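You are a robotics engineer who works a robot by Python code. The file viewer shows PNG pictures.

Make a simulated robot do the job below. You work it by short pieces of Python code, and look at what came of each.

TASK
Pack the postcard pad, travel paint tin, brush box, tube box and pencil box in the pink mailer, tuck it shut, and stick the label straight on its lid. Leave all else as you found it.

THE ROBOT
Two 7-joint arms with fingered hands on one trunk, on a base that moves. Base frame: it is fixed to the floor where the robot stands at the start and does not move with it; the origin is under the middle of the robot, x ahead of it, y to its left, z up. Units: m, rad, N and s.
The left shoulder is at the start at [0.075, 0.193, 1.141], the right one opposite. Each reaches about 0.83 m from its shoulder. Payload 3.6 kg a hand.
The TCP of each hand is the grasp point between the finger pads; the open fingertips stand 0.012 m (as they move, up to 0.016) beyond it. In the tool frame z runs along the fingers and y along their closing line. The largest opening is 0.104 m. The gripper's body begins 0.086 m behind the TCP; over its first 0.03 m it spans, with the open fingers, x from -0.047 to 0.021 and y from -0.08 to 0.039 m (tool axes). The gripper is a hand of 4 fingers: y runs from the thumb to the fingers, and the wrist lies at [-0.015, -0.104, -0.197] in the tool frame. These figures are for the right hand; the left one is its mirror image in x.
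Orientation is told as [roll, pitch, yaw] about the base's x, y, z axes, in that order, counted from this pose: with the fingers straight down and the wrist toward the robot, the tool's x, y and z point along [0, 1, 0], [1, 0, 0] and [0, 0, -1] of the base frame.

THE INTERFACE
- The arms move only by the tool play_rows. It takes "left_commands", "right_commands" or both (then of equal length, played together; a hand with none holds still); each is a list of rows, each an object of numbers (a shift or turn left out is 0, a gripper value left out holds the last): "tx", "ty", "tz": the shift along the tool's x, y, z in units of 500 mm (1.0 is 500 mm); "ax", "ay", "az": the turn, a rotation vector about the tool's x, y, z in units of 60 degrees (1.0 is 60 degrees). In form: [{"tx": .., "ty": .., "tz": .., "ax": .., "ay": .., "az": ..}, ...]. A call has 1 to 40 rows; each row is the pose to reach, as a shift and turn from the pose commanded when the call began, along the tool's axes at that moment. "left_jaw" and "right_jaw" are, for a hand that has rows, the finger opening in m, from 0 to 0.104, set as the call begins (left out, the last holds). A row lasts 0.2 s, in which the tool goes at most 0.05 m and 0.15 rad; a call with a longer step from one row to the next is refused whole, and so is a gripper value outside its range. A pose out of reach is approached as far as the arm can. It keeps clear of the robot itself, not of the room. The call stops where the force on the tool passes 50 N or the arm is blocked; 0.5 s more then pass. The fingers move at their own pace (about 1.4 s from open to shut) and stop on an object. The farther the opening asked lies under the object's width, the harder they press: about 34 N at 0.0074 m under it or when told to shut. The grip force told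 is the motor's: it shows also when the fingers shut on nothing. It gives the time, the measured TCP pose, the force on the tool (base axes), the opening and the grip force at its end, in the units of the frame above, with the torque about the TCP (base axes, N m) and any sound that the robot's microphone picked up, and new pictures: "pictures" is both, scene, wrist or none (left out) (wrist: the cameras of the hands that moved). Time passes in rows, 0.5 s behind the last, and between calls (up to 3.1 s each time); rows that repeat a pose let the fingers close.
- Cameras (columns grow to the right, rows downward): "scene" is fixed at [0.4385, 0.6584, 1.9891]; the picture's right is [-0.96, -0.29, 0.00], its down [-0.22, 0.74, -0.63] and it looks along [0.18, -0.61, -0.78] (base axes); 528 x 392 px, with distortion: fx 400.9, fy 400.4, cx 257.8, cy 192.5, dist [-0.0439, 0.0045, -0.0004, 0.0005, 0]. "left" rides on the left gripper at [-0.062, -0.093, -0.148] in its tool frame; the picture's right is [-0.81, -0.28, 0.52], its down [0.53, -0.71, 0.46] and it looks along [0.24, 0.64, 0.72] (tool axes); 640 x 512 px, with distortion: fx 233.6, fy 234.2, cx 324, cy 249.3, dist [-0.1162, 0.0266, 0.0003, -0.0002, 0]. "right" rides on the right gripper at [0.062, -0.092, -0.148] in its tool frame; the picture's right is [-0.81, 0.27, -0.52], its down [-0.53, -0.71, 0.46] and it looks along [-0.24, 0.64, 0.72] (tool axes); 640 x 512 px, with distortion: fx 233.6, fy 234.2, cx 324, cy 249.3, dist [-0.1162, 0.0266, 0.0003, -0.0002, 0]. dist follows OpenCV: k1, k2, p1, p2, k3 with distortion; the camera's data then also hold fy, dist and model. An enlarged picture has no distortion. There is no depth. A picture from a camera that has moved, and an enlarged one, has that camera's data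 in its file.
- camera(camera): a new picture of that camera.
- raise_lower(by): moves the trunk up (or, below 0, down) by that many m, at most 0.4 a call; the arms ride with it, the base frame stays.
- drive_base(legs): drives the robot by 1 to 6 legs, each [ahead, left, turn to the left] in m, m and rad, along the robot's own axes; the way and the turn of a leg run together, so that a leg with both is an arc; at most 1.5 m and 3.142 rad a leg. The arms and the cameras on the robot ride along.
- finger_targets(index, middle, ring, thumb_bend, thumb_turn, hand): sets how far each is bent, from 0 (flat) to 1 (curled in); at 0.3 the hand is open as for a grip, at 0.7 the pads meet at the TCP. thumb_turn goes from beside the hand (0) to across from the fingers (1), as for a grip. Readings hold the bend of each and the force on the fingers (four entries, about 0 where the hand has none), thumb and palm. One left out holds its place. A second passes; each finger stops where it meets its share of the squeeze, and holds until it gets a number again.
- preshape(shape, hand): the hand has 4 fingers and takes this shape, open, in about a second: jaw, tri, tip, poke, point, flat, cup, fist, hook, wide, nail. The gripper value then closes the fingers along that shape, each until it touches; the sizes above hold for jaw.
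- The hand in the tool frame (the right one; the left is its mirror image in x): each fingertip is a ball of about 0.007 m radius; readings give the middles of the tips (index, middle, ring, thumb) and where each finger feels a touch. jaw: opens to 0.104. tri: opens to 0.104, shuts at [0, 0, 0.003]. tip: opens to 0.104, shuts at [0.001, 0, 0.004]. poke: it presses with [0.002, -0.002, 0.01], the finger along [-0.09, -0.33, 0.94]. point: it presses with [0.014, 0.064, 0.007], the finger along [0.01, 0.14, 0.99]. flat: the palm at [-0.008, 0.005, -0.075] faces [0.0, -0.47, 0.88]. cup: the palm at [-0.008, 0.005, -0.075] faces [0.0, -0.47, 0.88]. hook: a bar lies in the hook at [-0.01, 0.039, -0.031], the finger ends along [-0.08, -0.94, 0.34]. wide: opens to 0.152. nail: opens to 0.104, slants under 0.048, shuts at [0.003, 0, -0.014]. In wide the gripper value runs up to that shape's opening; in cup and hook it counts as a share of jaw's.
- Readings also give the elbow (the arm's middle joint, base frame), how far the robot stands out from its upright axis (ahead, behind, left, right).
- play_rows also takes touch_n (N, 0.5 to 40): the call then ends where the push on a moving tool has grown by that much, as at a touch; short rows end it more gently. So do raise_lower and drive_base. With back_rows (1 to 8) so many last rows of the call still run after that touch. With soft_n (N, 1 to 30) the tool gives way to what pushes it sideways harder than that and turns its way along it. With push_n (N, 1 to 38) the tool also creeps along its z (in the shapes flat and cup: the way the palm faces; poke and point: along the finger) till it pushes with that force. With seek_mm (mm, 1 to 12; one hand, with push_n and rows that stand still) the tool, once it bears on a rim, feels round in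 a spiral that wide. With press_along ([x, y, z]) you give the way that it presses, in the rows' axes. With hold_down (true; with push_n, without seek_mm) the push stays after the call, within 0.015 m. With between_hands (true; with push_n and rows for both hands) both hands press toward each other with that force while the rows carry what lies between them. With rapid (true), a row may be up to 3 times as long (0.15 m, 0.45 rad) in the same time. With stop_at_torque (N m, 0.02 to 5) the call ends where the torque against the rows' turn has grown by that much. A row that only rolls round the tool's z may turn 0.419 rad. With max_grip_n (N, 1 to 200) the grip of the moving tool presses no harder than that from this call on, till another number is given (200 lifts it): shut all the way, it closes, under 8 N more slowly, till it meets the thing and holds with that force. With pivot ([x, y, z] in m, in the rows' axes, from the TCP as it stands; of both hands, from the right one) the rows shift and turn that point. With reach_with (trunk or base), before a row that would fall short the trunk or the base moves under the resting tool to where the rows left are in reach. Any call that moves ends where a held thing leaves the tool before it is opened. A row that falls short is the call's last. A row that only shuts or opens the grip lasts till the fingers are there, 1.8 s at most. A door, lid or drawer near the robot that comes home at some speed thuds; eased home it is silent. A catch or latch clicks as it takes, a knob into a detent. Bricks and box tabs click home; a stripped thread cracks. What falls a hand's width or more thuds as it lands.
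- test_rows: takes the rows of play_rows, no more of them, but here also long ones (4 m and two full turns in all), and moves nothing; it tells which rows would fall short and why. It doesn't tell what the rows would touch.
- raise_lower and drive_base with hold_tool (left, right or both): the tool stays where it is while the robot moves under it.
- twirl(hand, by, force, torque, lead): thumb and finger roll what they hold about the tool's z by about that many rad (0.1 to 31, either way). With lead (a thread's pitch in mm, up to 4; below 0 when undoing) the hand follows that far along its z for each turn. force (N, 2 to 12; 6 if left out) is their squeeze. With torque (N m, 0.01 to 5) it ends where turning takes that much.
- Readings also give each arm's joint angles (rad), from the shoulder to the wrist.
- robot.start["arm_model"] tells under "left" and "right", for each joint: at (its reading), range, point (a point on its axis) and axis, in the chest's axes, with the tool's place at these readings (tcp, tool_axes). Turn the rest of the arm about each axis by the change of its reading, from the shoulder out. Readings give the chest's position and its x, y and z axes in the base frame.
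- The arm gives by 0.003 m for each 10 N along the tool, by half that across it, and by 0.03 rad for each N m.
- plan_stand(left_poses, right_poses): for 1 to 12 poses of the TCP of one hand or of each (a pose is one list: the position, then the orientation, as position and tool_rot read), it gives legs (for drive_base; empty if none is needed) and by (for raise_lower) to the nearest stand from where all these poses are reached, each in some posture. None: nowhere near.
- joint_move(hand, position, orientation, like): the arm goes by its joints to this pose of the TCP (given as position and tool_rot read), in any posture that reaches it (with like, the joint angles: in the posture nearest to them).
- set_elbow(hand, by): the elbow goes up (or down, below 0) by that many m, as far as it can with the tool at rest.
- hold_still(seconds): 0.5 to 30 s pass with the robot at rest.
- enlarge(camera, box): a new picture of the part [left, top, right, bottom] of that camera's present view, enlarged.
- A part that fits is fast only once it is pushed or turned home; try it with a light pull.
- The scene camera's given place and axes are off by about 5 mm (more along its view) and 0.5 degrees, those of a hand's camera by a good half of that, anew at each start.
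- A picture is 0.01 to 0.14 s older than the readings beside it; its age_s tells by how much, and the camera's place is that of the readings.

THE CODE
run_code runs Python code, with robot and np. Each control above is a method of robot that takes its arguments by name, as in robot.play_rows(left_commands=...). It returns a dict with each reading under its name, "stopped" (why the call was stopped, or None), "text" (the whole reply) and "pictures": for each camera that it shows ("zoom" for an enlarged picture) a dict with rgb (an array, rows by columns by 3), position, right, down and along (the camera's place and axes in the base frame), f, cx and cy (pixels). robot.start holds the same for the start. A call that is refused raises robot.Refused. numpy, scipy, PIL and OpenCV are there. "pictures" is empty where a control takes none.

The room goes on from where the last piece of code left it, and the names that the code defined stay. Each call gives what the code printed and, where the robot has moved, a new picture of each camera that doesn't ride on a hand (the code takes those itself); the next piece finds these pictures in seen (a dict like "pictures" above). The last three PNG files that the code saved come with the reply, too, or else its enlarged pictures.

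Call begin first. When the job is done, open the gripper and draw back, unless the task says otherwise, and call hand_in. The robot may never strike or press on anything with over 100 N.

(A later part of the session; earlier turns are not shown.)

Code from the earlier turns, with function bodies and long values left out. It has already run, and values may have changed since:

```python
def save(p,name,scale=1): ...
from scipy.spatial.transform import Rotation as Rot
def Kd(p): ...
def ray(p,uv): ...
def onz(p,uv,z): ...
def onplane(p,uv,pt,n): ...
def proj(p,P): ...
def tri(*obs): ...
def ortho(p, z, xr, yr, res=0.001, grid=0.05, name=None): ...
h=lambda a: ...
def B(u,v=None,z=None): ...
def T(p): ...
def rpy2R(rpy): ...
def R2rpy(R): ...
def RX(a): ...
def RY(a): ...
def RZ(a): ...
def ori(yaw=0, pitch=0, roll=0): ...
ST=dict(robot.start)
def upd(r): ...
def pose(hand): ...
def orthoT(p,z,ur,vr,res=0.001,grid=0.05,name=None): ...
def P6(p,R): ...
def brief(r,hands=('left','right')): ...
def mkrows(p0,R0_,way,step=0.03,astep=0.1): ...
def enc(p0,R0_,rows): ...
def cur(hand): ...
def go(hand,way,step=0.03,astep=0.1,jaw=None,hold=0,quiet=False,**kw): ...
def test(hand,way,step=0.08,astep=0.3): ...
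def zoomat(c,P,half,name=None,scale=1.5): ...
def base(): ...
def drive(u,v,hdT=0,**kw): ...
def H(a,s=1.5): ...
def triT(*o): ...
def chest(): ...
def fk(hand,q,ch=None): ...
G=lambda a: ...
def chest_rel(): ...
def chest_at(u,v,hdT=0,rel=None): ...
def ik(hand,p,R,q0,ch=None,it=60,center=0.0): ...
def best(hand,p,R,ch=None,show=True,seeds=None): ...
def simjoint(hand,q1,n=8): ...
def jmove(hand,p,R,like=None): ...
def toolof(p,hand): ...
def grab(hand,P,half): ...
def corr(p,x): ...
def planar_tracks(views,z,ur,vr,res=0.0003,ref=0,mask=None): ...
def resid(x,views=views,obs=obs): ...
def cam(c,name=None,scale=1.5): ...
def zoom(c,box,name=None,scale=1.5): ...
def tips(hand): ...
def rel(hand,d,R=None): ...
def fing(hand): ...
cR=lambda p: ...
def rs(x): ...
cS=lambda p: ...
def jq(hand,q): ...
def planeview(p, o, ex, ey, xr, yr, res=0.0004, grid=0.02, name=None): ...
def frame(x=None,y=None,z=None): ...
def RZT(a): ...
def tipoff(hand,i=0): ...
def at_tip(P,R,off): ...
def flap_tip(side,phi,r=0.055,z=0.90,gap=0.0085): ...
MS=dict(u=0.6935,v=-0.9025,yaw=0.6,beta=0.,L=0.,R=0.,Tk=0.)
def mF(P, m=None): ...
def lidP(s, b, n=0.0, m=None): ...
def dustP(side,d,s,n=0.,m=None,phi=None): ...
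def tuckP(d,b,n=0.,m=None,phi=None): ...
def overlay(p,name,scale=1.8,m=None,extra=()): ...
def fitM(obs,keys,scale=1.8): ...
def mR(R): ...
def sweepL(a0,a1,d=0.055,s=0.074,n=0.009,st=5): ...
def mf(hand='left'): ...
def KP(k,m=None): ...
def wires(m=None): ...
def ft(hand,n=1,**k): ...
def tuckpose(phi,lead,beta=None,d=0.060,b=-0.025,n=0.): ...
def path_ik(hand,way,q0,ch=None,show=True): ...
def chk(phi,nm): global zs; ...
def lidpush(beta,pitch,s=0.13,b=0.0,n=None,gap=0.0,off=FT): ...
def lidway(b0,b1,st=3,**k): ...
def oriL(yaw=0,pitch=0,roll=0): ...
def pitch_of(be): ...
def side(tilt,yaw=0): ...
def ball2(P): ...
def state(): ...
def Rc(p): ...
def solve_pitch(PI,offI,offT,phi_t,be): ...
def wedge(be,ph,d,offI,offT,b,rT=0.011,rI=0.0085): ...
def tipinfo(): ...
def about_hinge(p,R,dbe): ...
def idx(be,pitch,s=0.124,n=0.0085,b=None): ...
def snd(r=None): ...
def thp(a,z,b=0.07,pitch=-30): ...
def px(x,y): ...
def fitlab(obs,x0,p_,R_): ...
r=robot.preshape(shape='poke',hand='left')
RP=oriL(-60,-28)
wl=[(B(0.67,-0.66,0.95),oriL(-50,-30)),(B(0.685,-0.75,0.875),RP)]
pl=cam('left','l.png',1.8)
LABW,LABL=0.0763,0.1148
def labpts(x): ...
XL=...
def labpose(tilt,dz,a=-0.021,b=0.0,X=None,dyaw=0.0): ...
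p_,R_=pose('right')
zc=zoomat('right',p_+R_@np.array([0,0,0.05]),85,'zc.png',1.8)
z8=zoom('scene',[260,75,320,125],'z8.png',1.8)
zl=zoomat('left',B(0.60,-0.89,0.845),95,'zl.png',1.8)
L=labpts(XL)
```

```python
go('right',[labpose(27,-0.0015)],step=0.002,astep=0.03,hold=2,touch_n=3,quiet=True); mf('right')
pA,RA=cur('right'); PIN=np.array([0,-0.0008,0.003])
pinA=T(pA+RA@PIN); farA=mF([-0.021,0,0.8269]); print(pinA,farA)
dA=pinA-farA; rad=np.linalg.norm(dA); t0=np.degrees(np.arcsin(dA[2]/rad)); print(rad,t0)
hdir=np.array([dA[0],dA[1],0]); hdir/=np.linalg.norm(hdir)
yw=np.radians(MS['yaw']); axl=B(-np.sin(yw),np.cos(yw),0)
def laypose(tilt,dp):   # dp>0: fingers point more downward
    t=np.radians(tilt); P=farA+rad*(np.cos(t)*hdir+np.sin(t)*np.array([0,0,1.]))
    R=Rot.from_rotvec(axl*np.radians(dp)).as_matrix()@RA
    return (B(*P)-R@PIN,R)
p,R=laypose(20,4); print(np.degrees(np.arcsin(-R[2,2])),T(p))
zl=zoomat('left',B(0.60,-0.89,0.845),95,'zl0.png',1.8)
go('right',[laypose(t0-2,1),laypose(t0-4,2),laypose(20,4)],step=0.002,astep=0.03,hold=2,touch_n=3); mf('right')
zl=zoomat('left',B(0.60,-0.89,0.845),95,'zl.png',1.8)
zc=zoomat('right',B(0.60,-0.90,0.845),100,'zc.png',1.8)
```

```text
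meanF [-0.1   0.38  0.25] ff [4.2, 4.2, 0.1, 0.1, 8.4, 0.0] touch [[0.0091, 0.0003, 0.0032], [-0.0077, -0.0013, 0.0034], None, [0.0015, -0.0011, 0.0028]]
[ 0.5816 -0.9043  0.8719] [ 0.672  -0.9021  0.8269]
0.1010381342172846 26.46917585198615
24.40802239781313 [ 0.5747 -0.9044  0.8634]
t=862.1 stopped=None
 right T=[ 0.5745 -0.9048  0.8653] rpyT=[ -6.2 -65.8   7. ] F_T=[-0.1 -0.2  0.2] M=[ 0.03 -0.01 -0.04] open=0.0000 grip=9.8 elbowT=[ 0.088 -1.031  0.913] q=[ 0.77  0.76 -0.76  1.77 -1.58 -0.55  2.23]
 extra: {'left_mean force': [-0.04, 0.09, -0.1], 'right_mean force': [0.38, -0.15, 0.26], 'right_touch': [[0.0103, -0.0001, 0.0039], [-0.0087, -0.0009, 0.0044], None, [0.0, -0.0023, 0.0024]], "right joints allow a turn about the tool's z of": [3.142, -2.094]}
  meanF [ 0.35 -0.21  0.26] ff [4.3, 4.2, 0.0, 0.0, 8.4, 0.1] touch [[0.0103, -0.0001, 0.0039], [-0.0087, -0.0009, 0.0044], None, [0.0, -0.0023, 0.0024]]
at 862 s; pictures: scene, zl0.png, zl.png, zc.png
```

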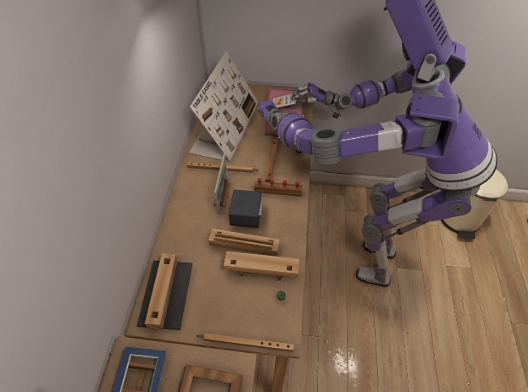

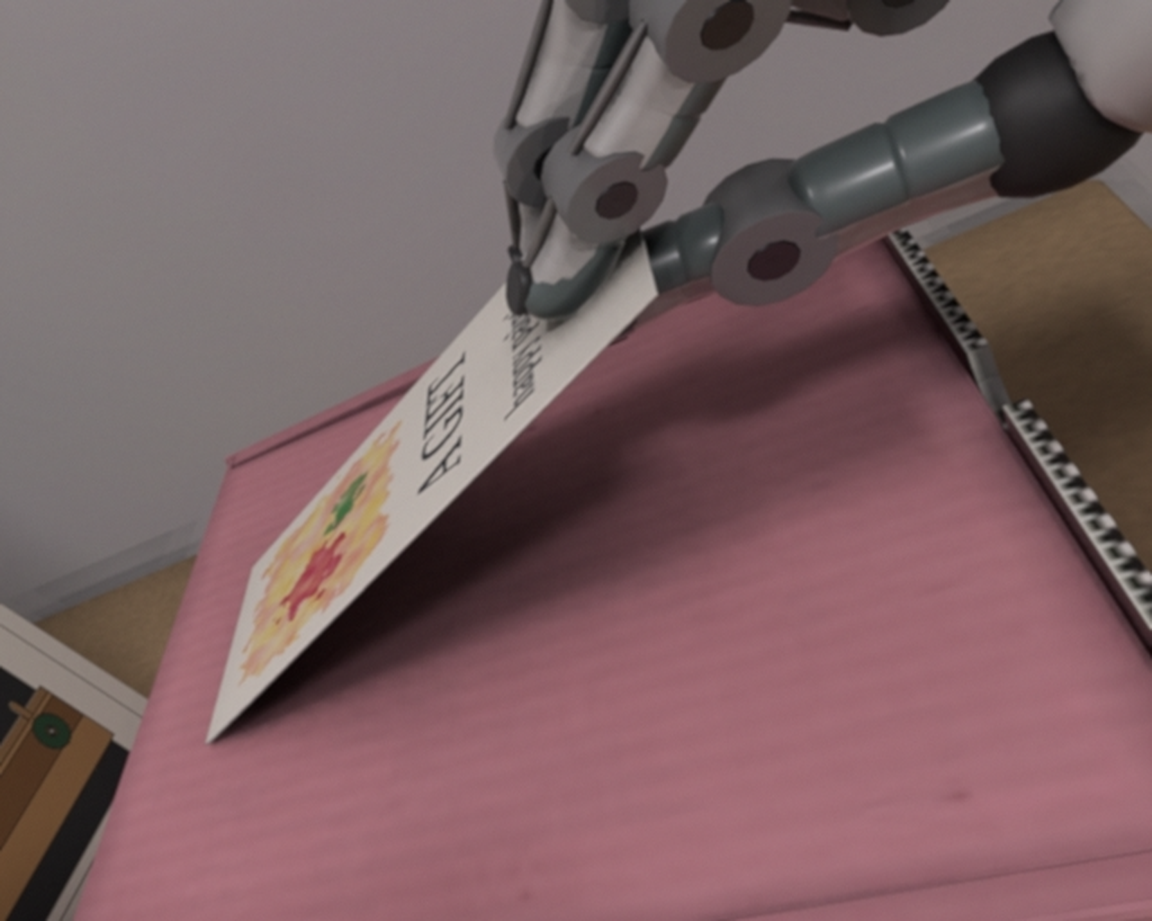

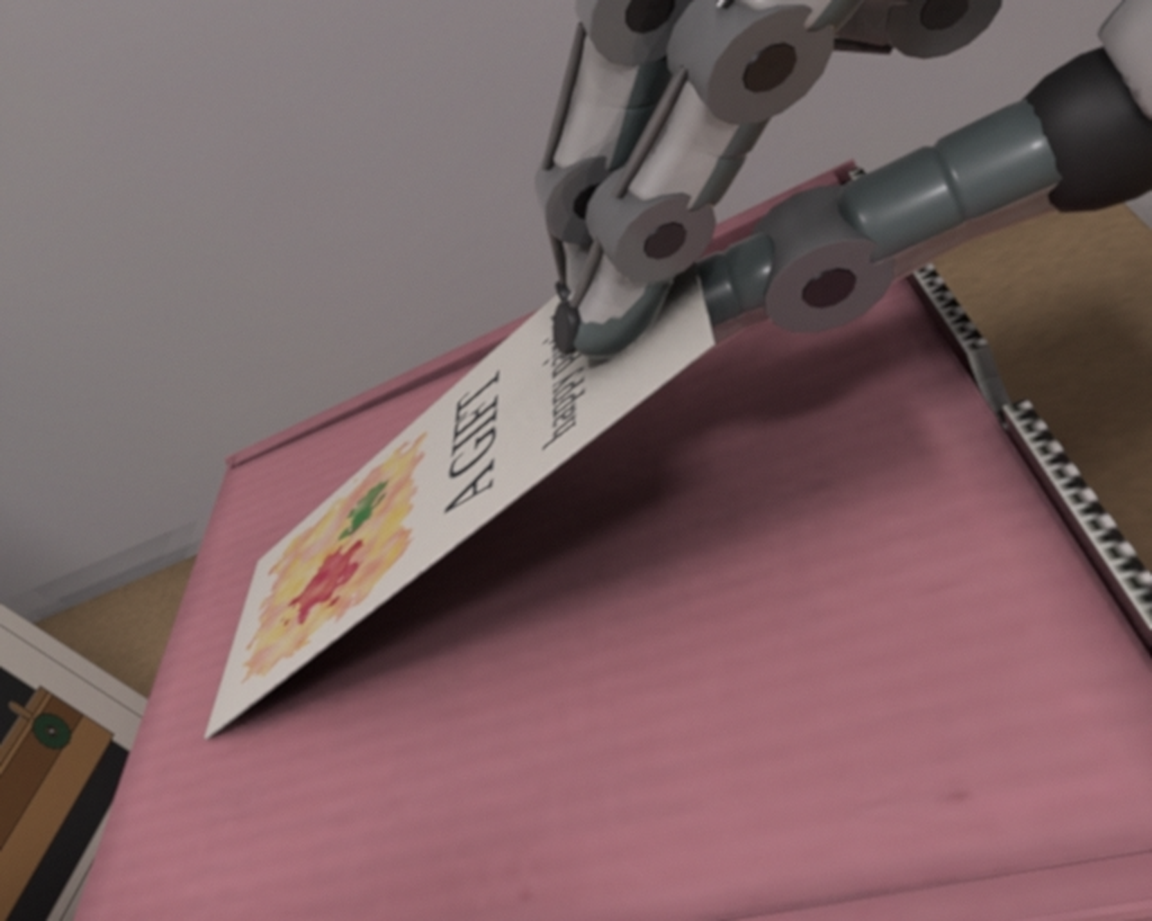

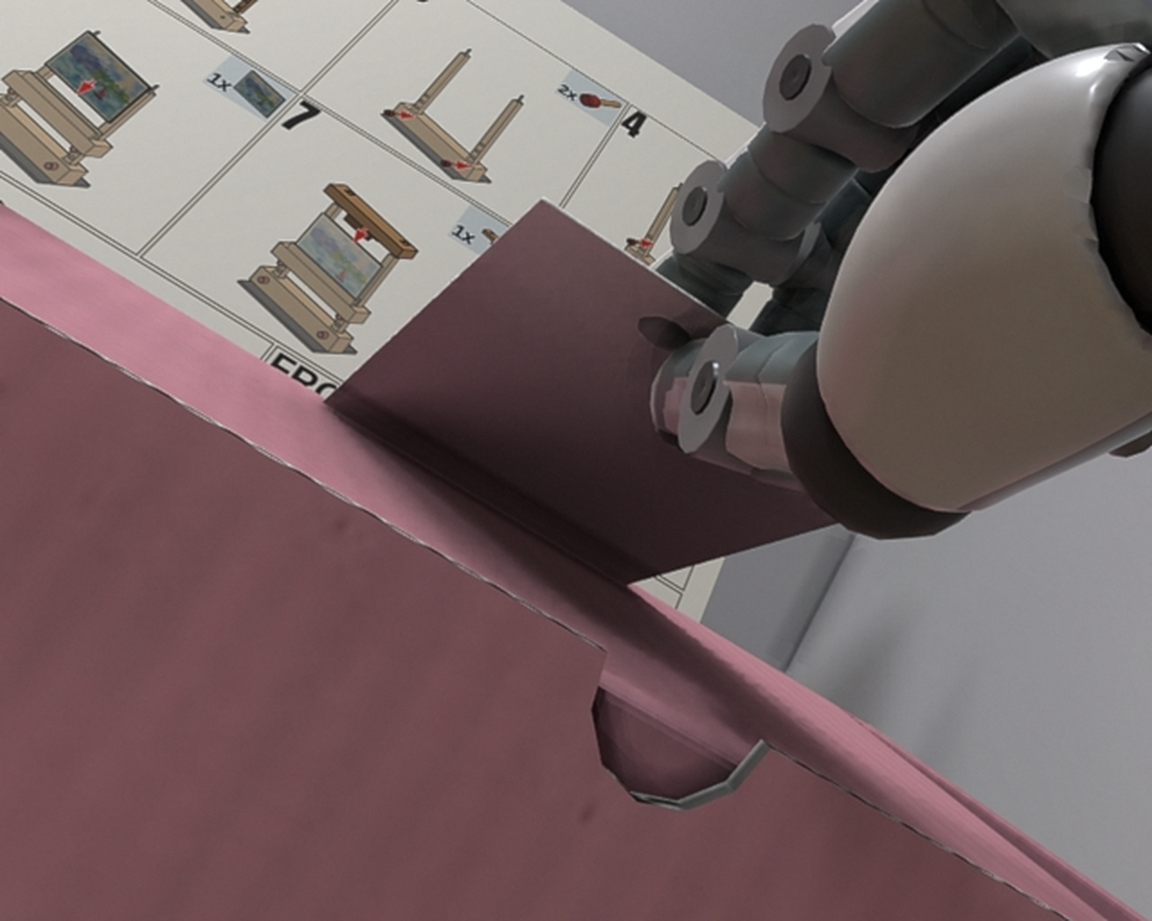

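```python
def onlid(pic,q):
    P=T(onz(pic,px(*q),0.827)); return ball2(P)
print('L FL',onlid(zl,(206,738)),'FR',onlid(zl,(260,557)),'FR0',onlid(zl,(252,573)))
print('hinge',onlid(zl,(231,468)),onlid(zl,(196,556)),onlid(zl,(141,722)),onlid(zl,(78,921)))
print(triT((zl,px(206,738)),(zc,px(325,402))),triT((zl,px(260,557)),(zc,px(627,585))))
p_,R_=pose('right')
XL2=fitlab([(zc,'NL',(543,200),1),(zc,'FL',(325,402),1),(zc,'FR',(627,585),1),(zl,'NL',(715,343),.5),(zl,'FL',(206,738),.5),(zl,'FR',(260,557),.5)],XL,p_,R_)
L=labpts(XL2)
for k in L: print(k,np.round(T(p_+R_@L[k]),4),ball2(T(p_+R_@L[k])))
z8=zoom('scene',[262,85,302,120]); orthoT(z8,0.827,(0.54,0.71),(-1.03,-0.83),res=0.0002,grid=0.02,name='o.png')
```

```text
L FL (array([-0.0208,  0.0005]), np.float64(0.0358002233079079)) FR (array([-0.0222,  0.0005]), np.float64(-0.043345121330373146)) FR0 (array([-0.0211,  0.0005]), np.float64(-0.03586459736977327))
hinge (array([-0.0023,  0.0005]), np.float64(-0.1157029357196164)) (array([-0.0003,  0.0005]), np.float64(-0.06133509431250767)) (array([-0.0008,  0.0005]), np.float64(0.019384500819015226)) (array([-0.0019,  0.0005]), np.float64(0.08773397918982431))
(array([ 0.672 , -0.8677,  0.8261]), [0.0, 0.0]) (array([ 0.6719, -0.9446,  0.8266]), [0.0007, 0.0007])
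lab [-0.001  -0.0026 -0.0096] [-3.23 -0.3   2.85] res [-0.6  0.2  0.7  0.4  0.2 -0.8 -0.2 -1.3  0.2 -0.2  0.6  2.5]
NL [ 0.5647 -0.8678  0.8669] (array([-0.1273,  0.0404]), np.float64(0.03726851431978979))
NR [ 0.5646 -0.9441  0.8669] (array([-0.1295,  0.0404]), np.float64(-0.039000117881179255))
FL [ 0.672  -0.8679  0.8261] (array([-0.0201, -0.0004]), np.float64(0.034177579591748546))
FR [ 0.6719 -0.9442  0.8261] (array([-0.0223, -0.0004]), np.float64(-0.042091052609220615))
at 862 s; pictures: o.png
```

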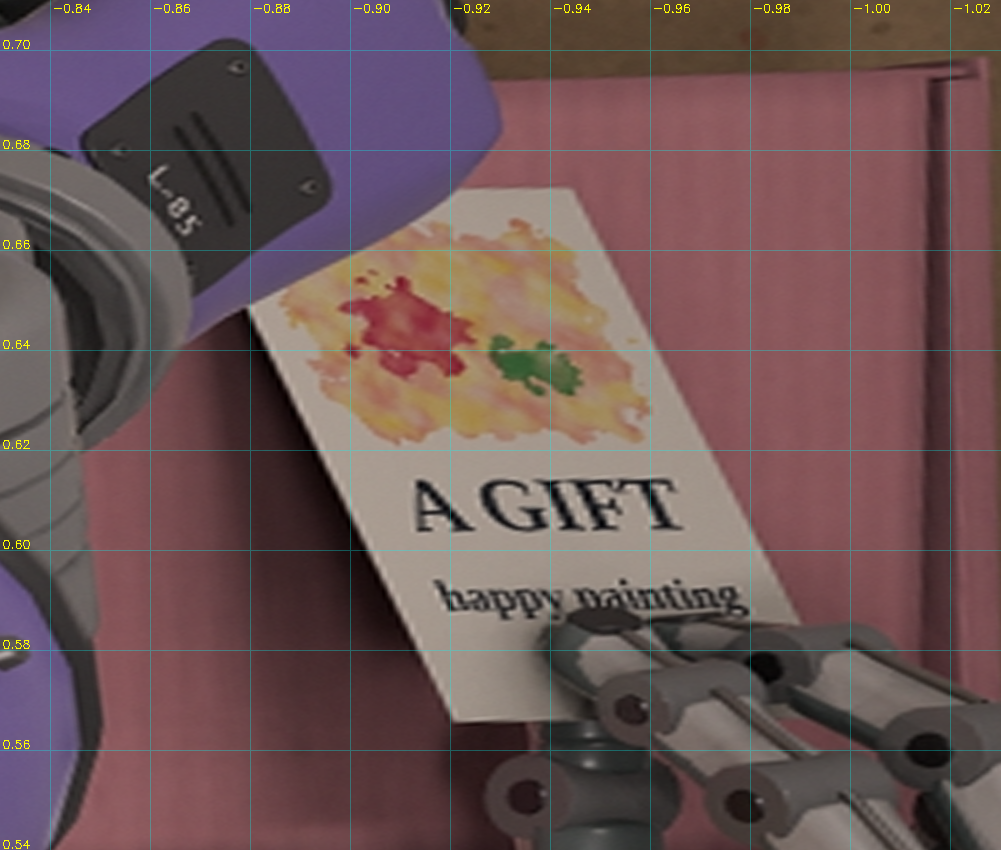

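```python
def yawabout(pr_,P,deg):
    Q=Rot.from_rotvec(np.array([0,0,np.radians(deg)])).as_matrix(); c=B(*P)
    return (c+Q@(pr_[0]-c),Q@pr_[1])
FC=np.array([0.672,-0.906,0.8265])
w=[yawabout(laypose(20,4),FC,0.8),yawabout(laypose(19,5),FC,1.6)]+[yawabout(laypose(t,dp),FC,1.6) for t,dp in [(17.5,6),(16,7.5),(14,9)]]
go('right',w,step=0.002,astep=0.03,hold=2,touch_n=3); mf('right')
zl=zoomat('left',B(0.60,-0.89,0.845),95,'zl.png',1.8)
zc=zoomat('right',B(0.60,-0.90,0.845),100,'zc.png',1.8)
z8=zoom('scene',[262,85,302,120]); orthoT(z8,0.827,(0.54,0.71),(-1.03,-0.83),res=0.0002,grid=0.02,name='o.png')
```

```text
t=864.5 stopped=None
 right T=[ 0.5712 -0.908   0.8542] rpyT=[ -5.2 -60.8   7.7] F_T=[ 0.4 -0.5  0. ] M=[ 0.03 -0.05  0.02] open=0.0000 grip=9.8 elbowT=[ 0.085 -1.036  0.921] q=[ 0.76  0.79 -0.75  1.79 -1.45 -0.48  2.15]
 extra: {'left_mean force': [0.19, 0.1, -0.04], 'right_mean force': [-0.14, 0.25, 0.67], 'right_touch': [[0.0099, -0.0001, 0.0055], [-0.0091, -0.0013, 0.0054], None, [-0.0001, -0.0013, 0.0006]], "right joints allow a turn about the tool's z of": [4.014, -1.92]}
  meanF [-0.1   0.27  0.67] ff [4.8, 3.9, 0.0, 0.1, 8.3, 0.0] touch [[0.0099, -0.0001, 0.0055], [-0.0091, -0.0013, 0.0054], None, [-0.0001, -0.0013, 0.0006]]
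at 865 s; pictures: scene, zl.png, zc.png, o.png
```

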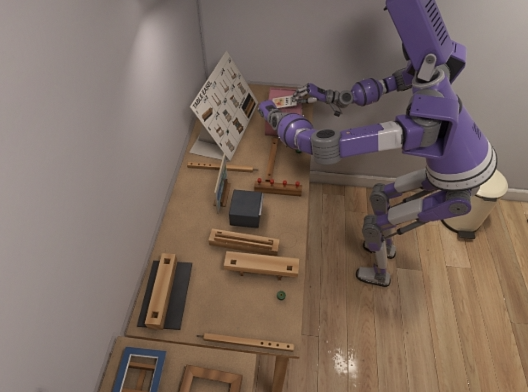

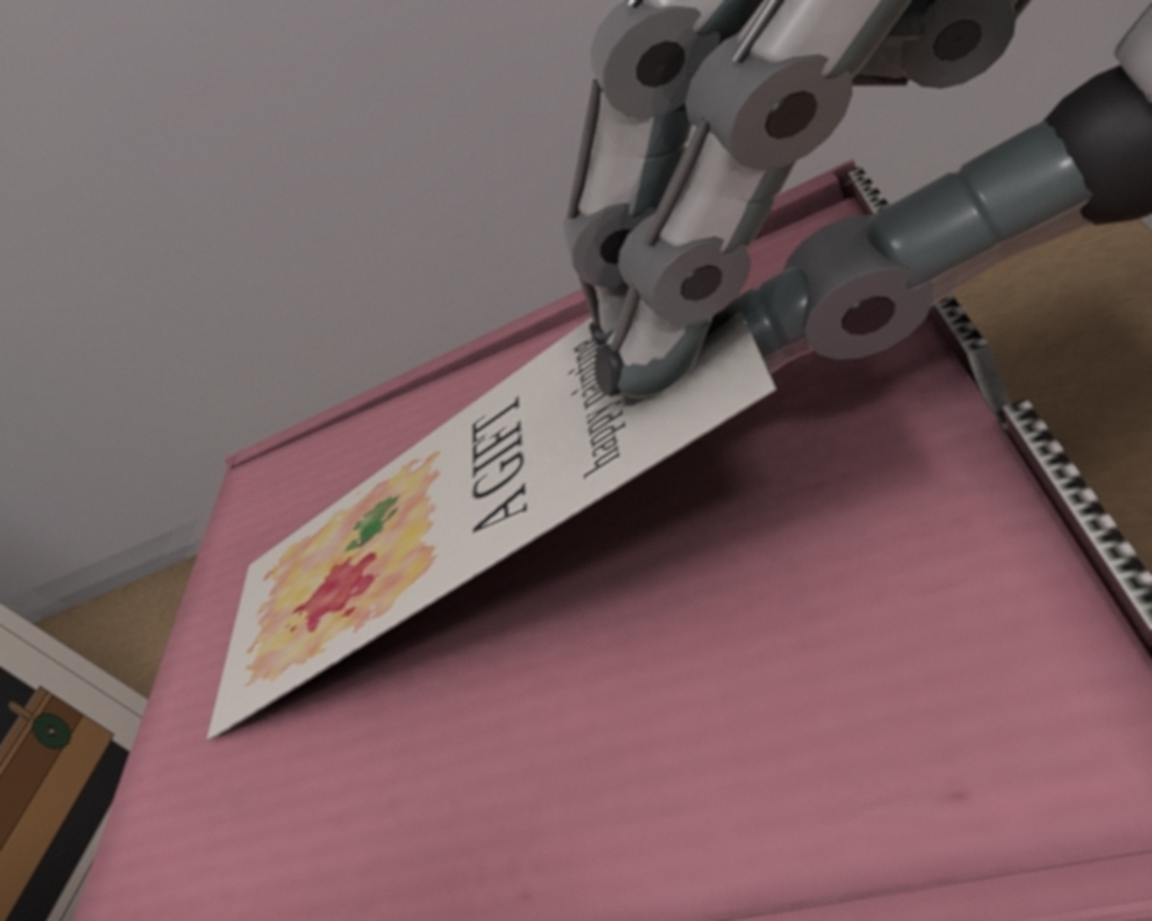

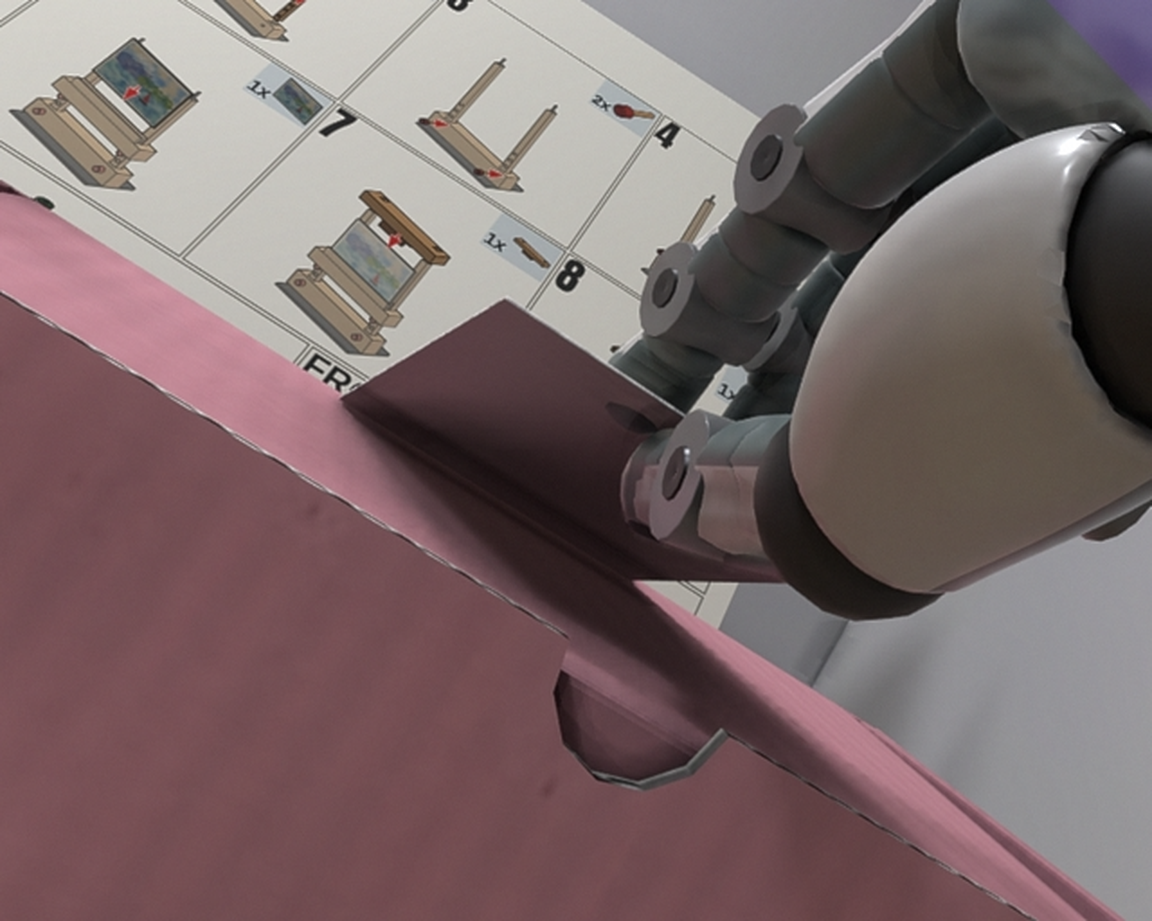

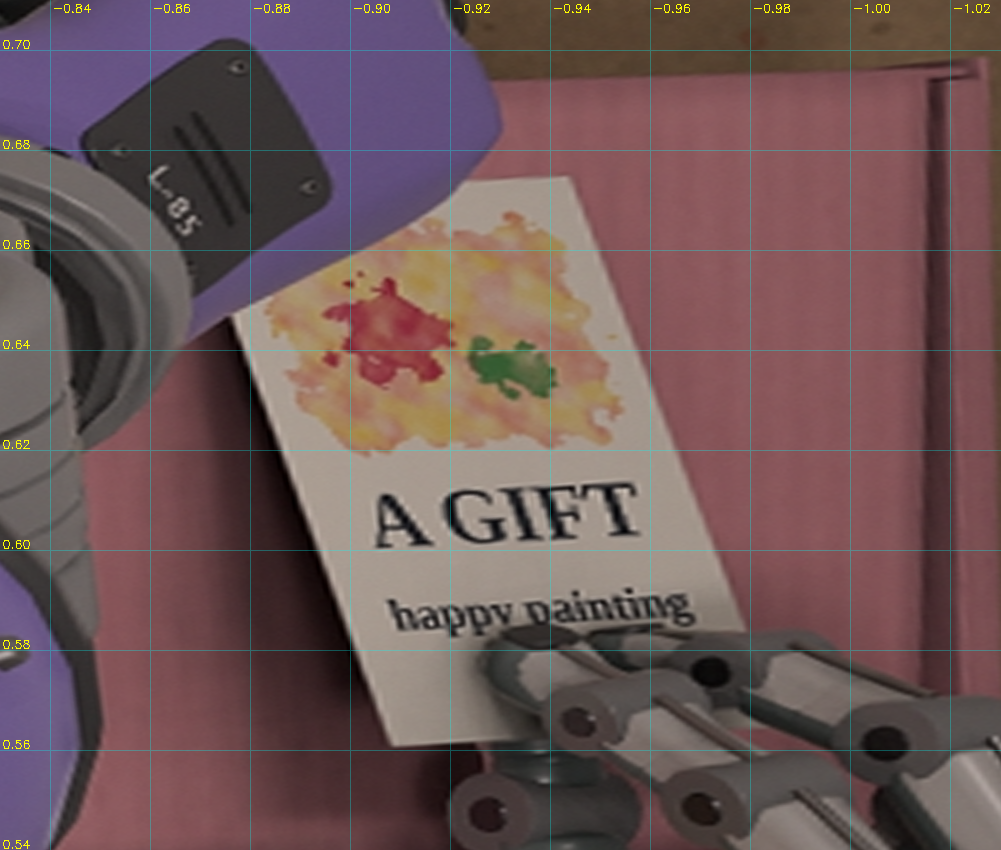

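```python
def labreport(obs):
    global XL2
    p_,R_=pose('right'); XL2=fitlab(obs,XL2,p_,R_); L={k:T(p_+R_@v) for k,v in labpts(XL2).items()}
    d=L['FL']-L['FR']; e=L['FL']-L['NL']
    print('yaw far edge %.2f long edge %.2f tilt %.1f'%(np.degrees(np.arctan2(-d[0],d[1])),np.degrees(np.arctan2(e[1],e[0])),np.degrees(np.arcsin(-e[2]/LABL))))
    for k in L: print(k,np.round(L[k],4),np.round(ball2(L[k])[0],4),round(float(ball2(L[k])[1]),4))
    return L
L=labreport([(zc,'NL',(504,298),1),(zc,'FL',(340,399),1),(zc,'FR',(633,581),1),(zl,'NL',(776,389),.5),(zl,'FL',(208,738),.5),(zl,'FR',(248,566),.5)])
print('L FL',onlid(zl,(208,738)),'FR',onlid(zl,(248,566)))
```

```text
lab [-0.0003 -0.0048 -0.0083] [-14.82   0.08   2.47] res [ 0.1 -0.1  2.3  0.7 -1.1 -1.5  0.2  0.3  0.3  1.9  1.9  1.3]
yaw far edge 2.27 long edge 2.22 tilt 14.2
NL [ 0.5601 -0.8708  0.8539] [-0.132   0.0274] 0.0344
NR [ 0.5631 -0.947   0.8542] [-0.1311  0.0277] -0.0419
FL [ 0.6713 -0.8665  0.8258] [-0.0207 -0.0007] 0.0356
FR [ 0.6743 -0.9427  0.8261] [-0.0198 -0.0004] -0.0407
L FL (array([-0.0213,  0.0005]), np.float64(0.036064454588496976)) FR (array([-0.0192,  0.0005]), np.float64(-0.04095535083192504))
at 865 s; pictures: none, as the robot has not moved
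```

```python
go('right',[yawabout(laypose(14,9),FC,1.1),yawabout(laypose(14,9),FC,0.6)],step=0.001,astep=0.01,hold=2,quiet=True)
zl=zoomat('left',B(0.60,-0.89,0.845),95,'zl0.png',1.8)
offP=np.array(ST['left_fingertips'][0])
PPIN=np.array([0.661,-0.905,0.8293+0.0075])
go('left',[at_tip(PPIN+np.array([0.005,0.06,0.035]),RP,offP),at_tip(PPIN+np.array([0,0,0.025]),RP,offP),at_tip(PPIN+np.array([0,0,0.007]),RP,offP)],step=0.015,touch_n=3,hold=2); mf('left'); print(tips('left')[0])
zl=zoomat('left',B(0.62,-0.905,0.84),130,'zl.png',1.8)
zc=zoomat('right',B(0.62,-0.90,0.845),100,'zc.png',1.8)
```

```text
t=873.0 stopped=None
 left T=[ 0.6619 -0.9017  0.8463] rpyT=[ -0.1 -28.  -59.9] F_T=[-0.2  0.1  0. ] M=[ 0.    0.   -0.01] open=0.0000 grip=0.0 elbowT=[ 0.44  -0.491  1.04 ] q=[ 1.74  0.16 -1.57  1.04  0.94 -0.24  0.38]
 extra: {'left_mean force': [-0.4, -0.05, -0.04], 'right_mean force': [-0.23, -0.1, 0.71], 'right_touch': [[0.0074, -0.0008, 0.0043], [-0.0087, -0.0012, 0.0054], None, [-0.0007, -0.0019, 0.0013]], "left joints allow a turn about the tool's z of": [0.0, -1.745]}
  meanF [-0.4   0.02 -0.04] ff [0.1, 0.0, 0.0, 0.0, 0.1, 0.1] touch [[-0.0056, 0.0219, 0.0048], [0.0111, 0.0202, 0.0038], None, None]
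[ 0.6615 -0.9052  0.8437]
at 873 s; pictures: scene, zl0.png, zl.png, zc.png
```

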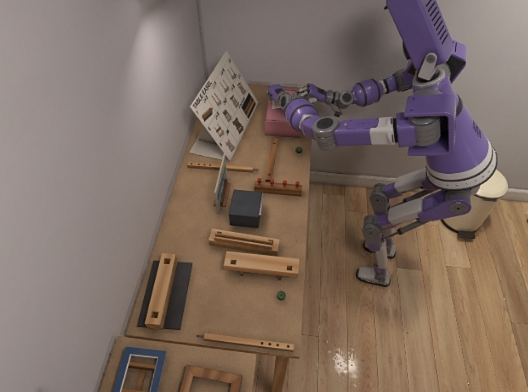

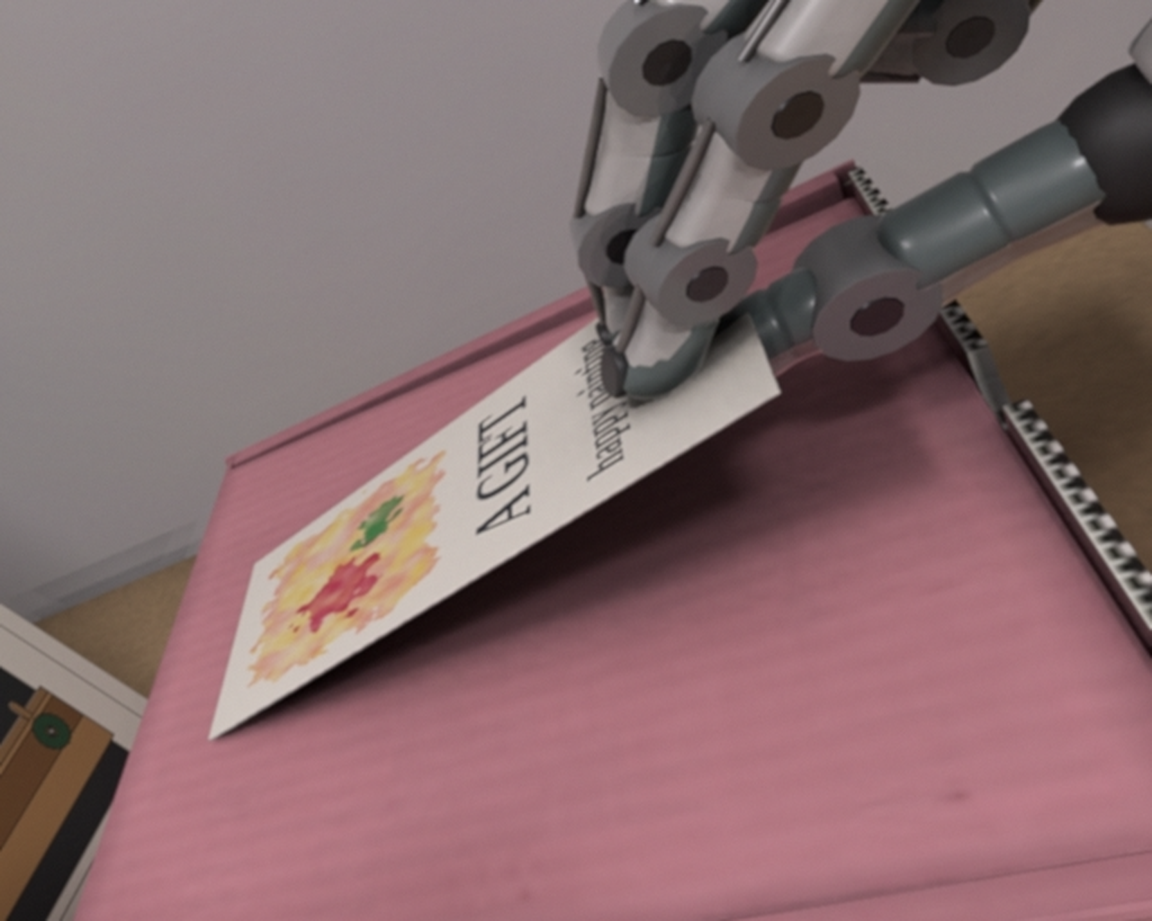

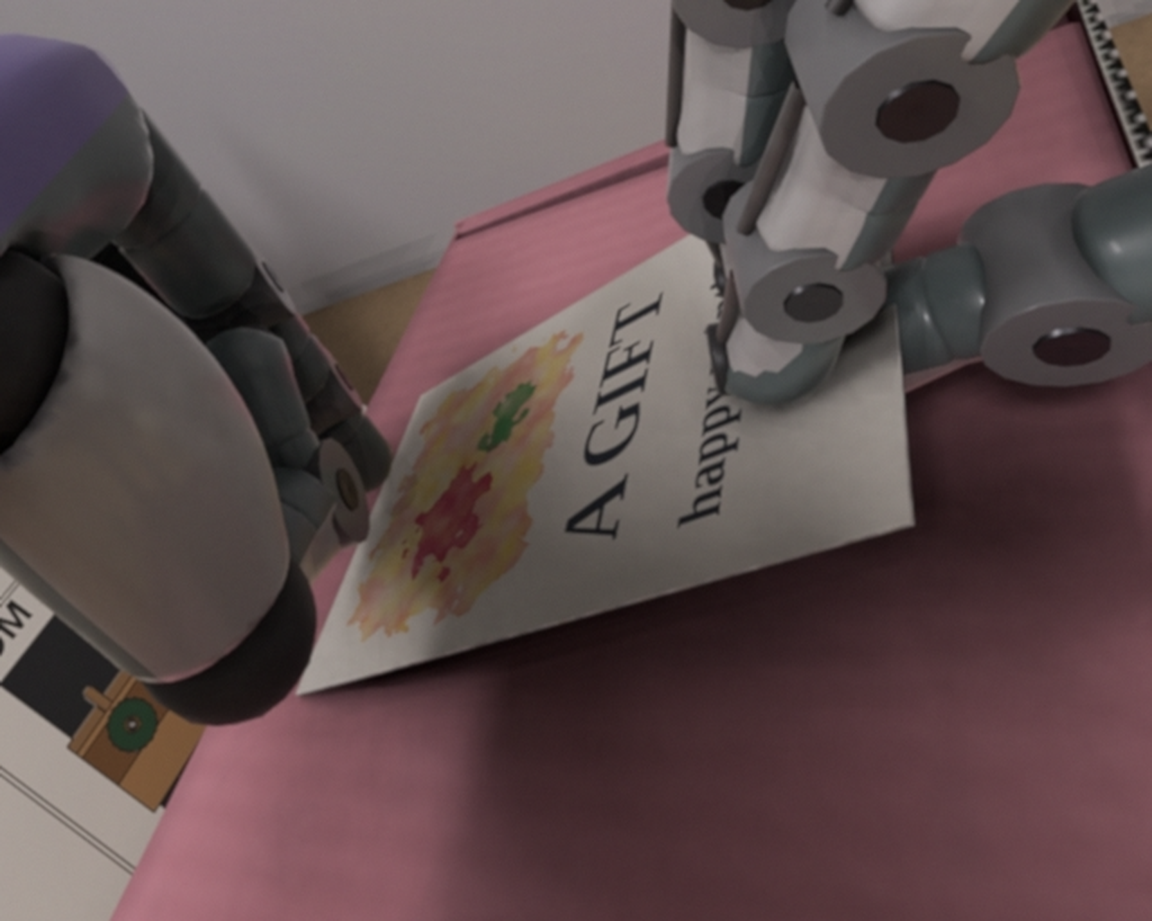

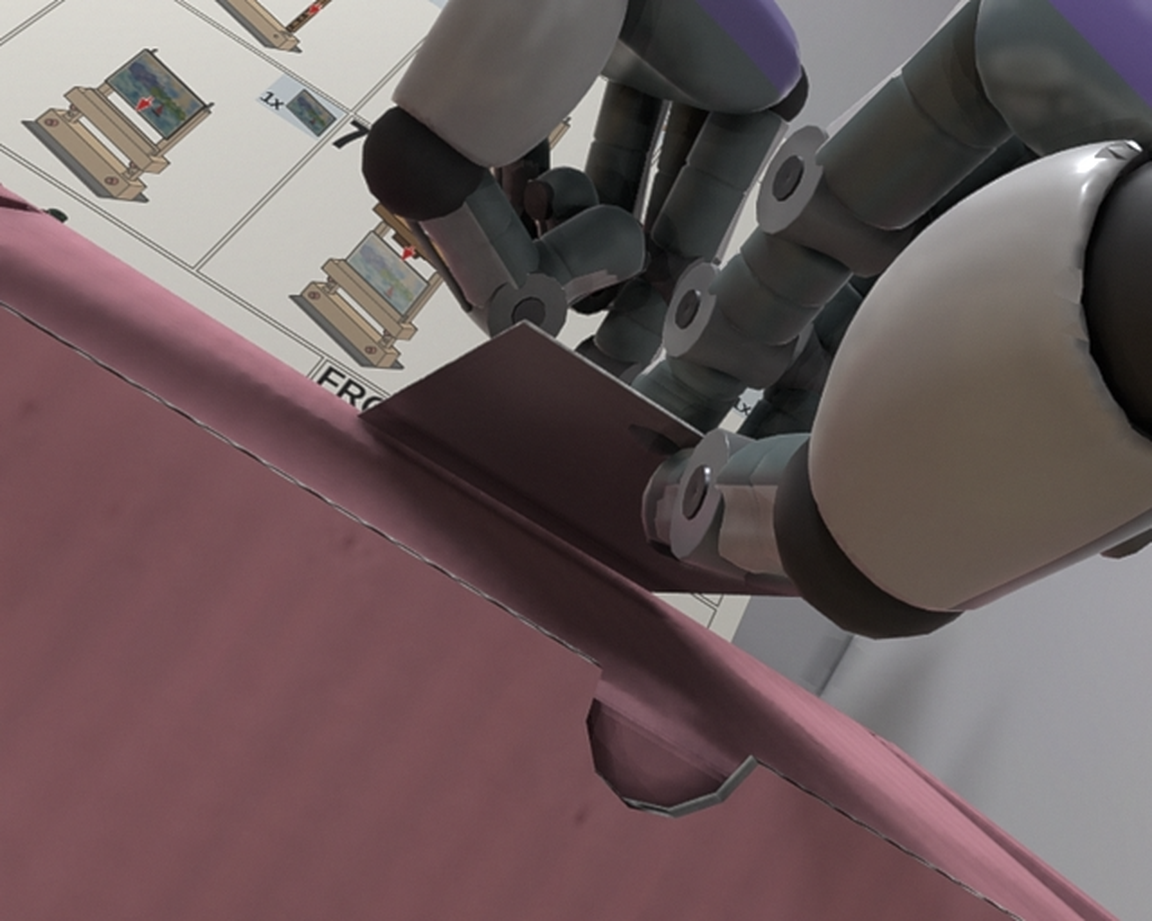

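```python
def ang(a,b):
    (p,bp),(q,bq)=a,b; return np.degrees(np.arctan2(q[0]-p[0],bp-bq))
a,b=onlid(zl,(297,694)),onlid(zl,(420,396)); h0,h1=onlid(zl,(110,920)),onlid(zl,(443,260))
print(a,b,h0,h1,'label-hinge deg',ang(a,b)-ang(h0,h1))
go('left',[at_tip(PPIN+np.array([-0.001,0,-0.003]),RP,offP)],step=0.001,touch_n=1.0); mf('left'); print(tips('left')[0])
r=robot.play_rows(left_commands=[{}]*5,push_n=2.0,hold_down=True); upd(r); mf('left'); mf('right'); print(tips('left')[0],r['stopped'])
zl=zoomat('left',B(0.62,-0.905,0.84),130,'zl.png',1.8)
```

```text
(array([-0.0229,  0.0005]), np.float64(0.036783405425846405)) (array([-0.0196,  0.0005]), np.float64(-0.04108538725969107)) (array([-0.0021,  0.0005]), np.float64(0.07725925116333388)) (array([-0.0026,  0.0005]), np.float64(-0.104027944328384)) label-hinge deg 2.576318196028511
t=876.0 stopped=stopped in row 11 (left hand): the force on the tool changed by as much as was asked; the commanded pose now lies on the row's line, as far along as the tool got
 left T=[ 0.6598 -0.9017  0.8371] rpyT=[ -0.1 -28.  -59.9] F_T=[ 1.1 -0.9  0.8] M=[-0.   -0.01  0.  ] open=0.0000 grip=0.1 elbowT=[ 0.439 -0.491  1.034] q=[ 1.72  0.16 -1.56  1.03  0.92 -0.23  0.39]
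 extra: {'left_touch': [[-0.0034, 0.0007, 0.0092], None, None, None], 'right_touch': [[0.0069, -0.0003, 0.0043], [-0.0093, -0.0008, 0.0054], None, [-0.0007, -0.0025, 0.0006]], "left joints allow a turn about the tool's z of": [0.0, -1.745], 'stopped in row 11 (left hand)': "the force on the tool changed by as much as was asked; the commanded pose now lies on the row's line, as far along as the tool got"}
  meanF [-0.4   0.02 -0.04] ff [1.6, 0.0, 0.0, 0.1, 0.0, 0.0] touch [[-0.0034, 0.0007, 0.0092], None, None, None]
[ 0.6599 -0.9056  0.8348]
  meanF [ 1.22 -0.78  3.  ] ff [3.9, 0.0, 0.1, 0.0, 0.1, 0.0] touch [[-0.0056, -0.001, 0.0105], None, None, None]
  meanF [-0.43  0.26  0.17] ff [6.0, 3.4, 0.1, 0.1, 9.4, 0.0] touch [[0.0085, -0.0011, 0.0047], [-0.0094, -0.0015, 0.005], None, [0.0002, -0.0035, 0.0013]]
[ 0.6586 -0.9022  0.8359] None
at 877 s; pictures: scene, zl.png
```

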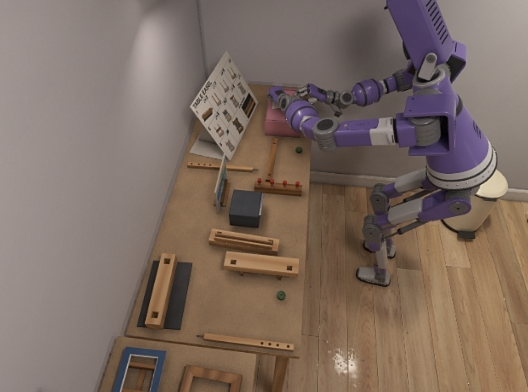

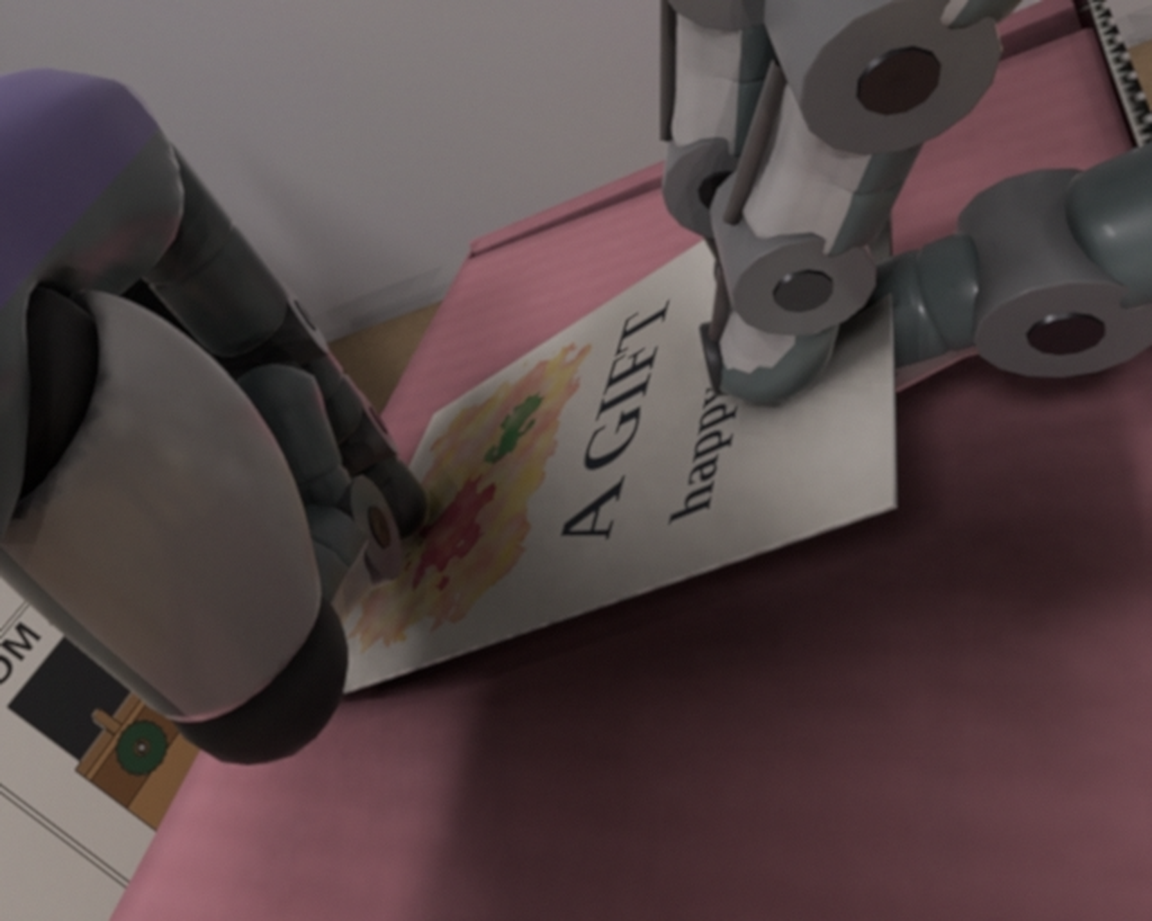

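```python
zc=zoomat('right',B(0.62,-0.90,0.84),60,'zc.png',1.8)
zl=zoomat('left',B(0.62,-0.895,0.84),110,'zl.png',1.8)
orthoT(zl,0.8265,(0.52,0.72),(-1.04,-0.80),res=0.00025,grid=0.02,name='o.png')
```

```text
at 877 s; pictures: zc.png, zl.png, o.png
```

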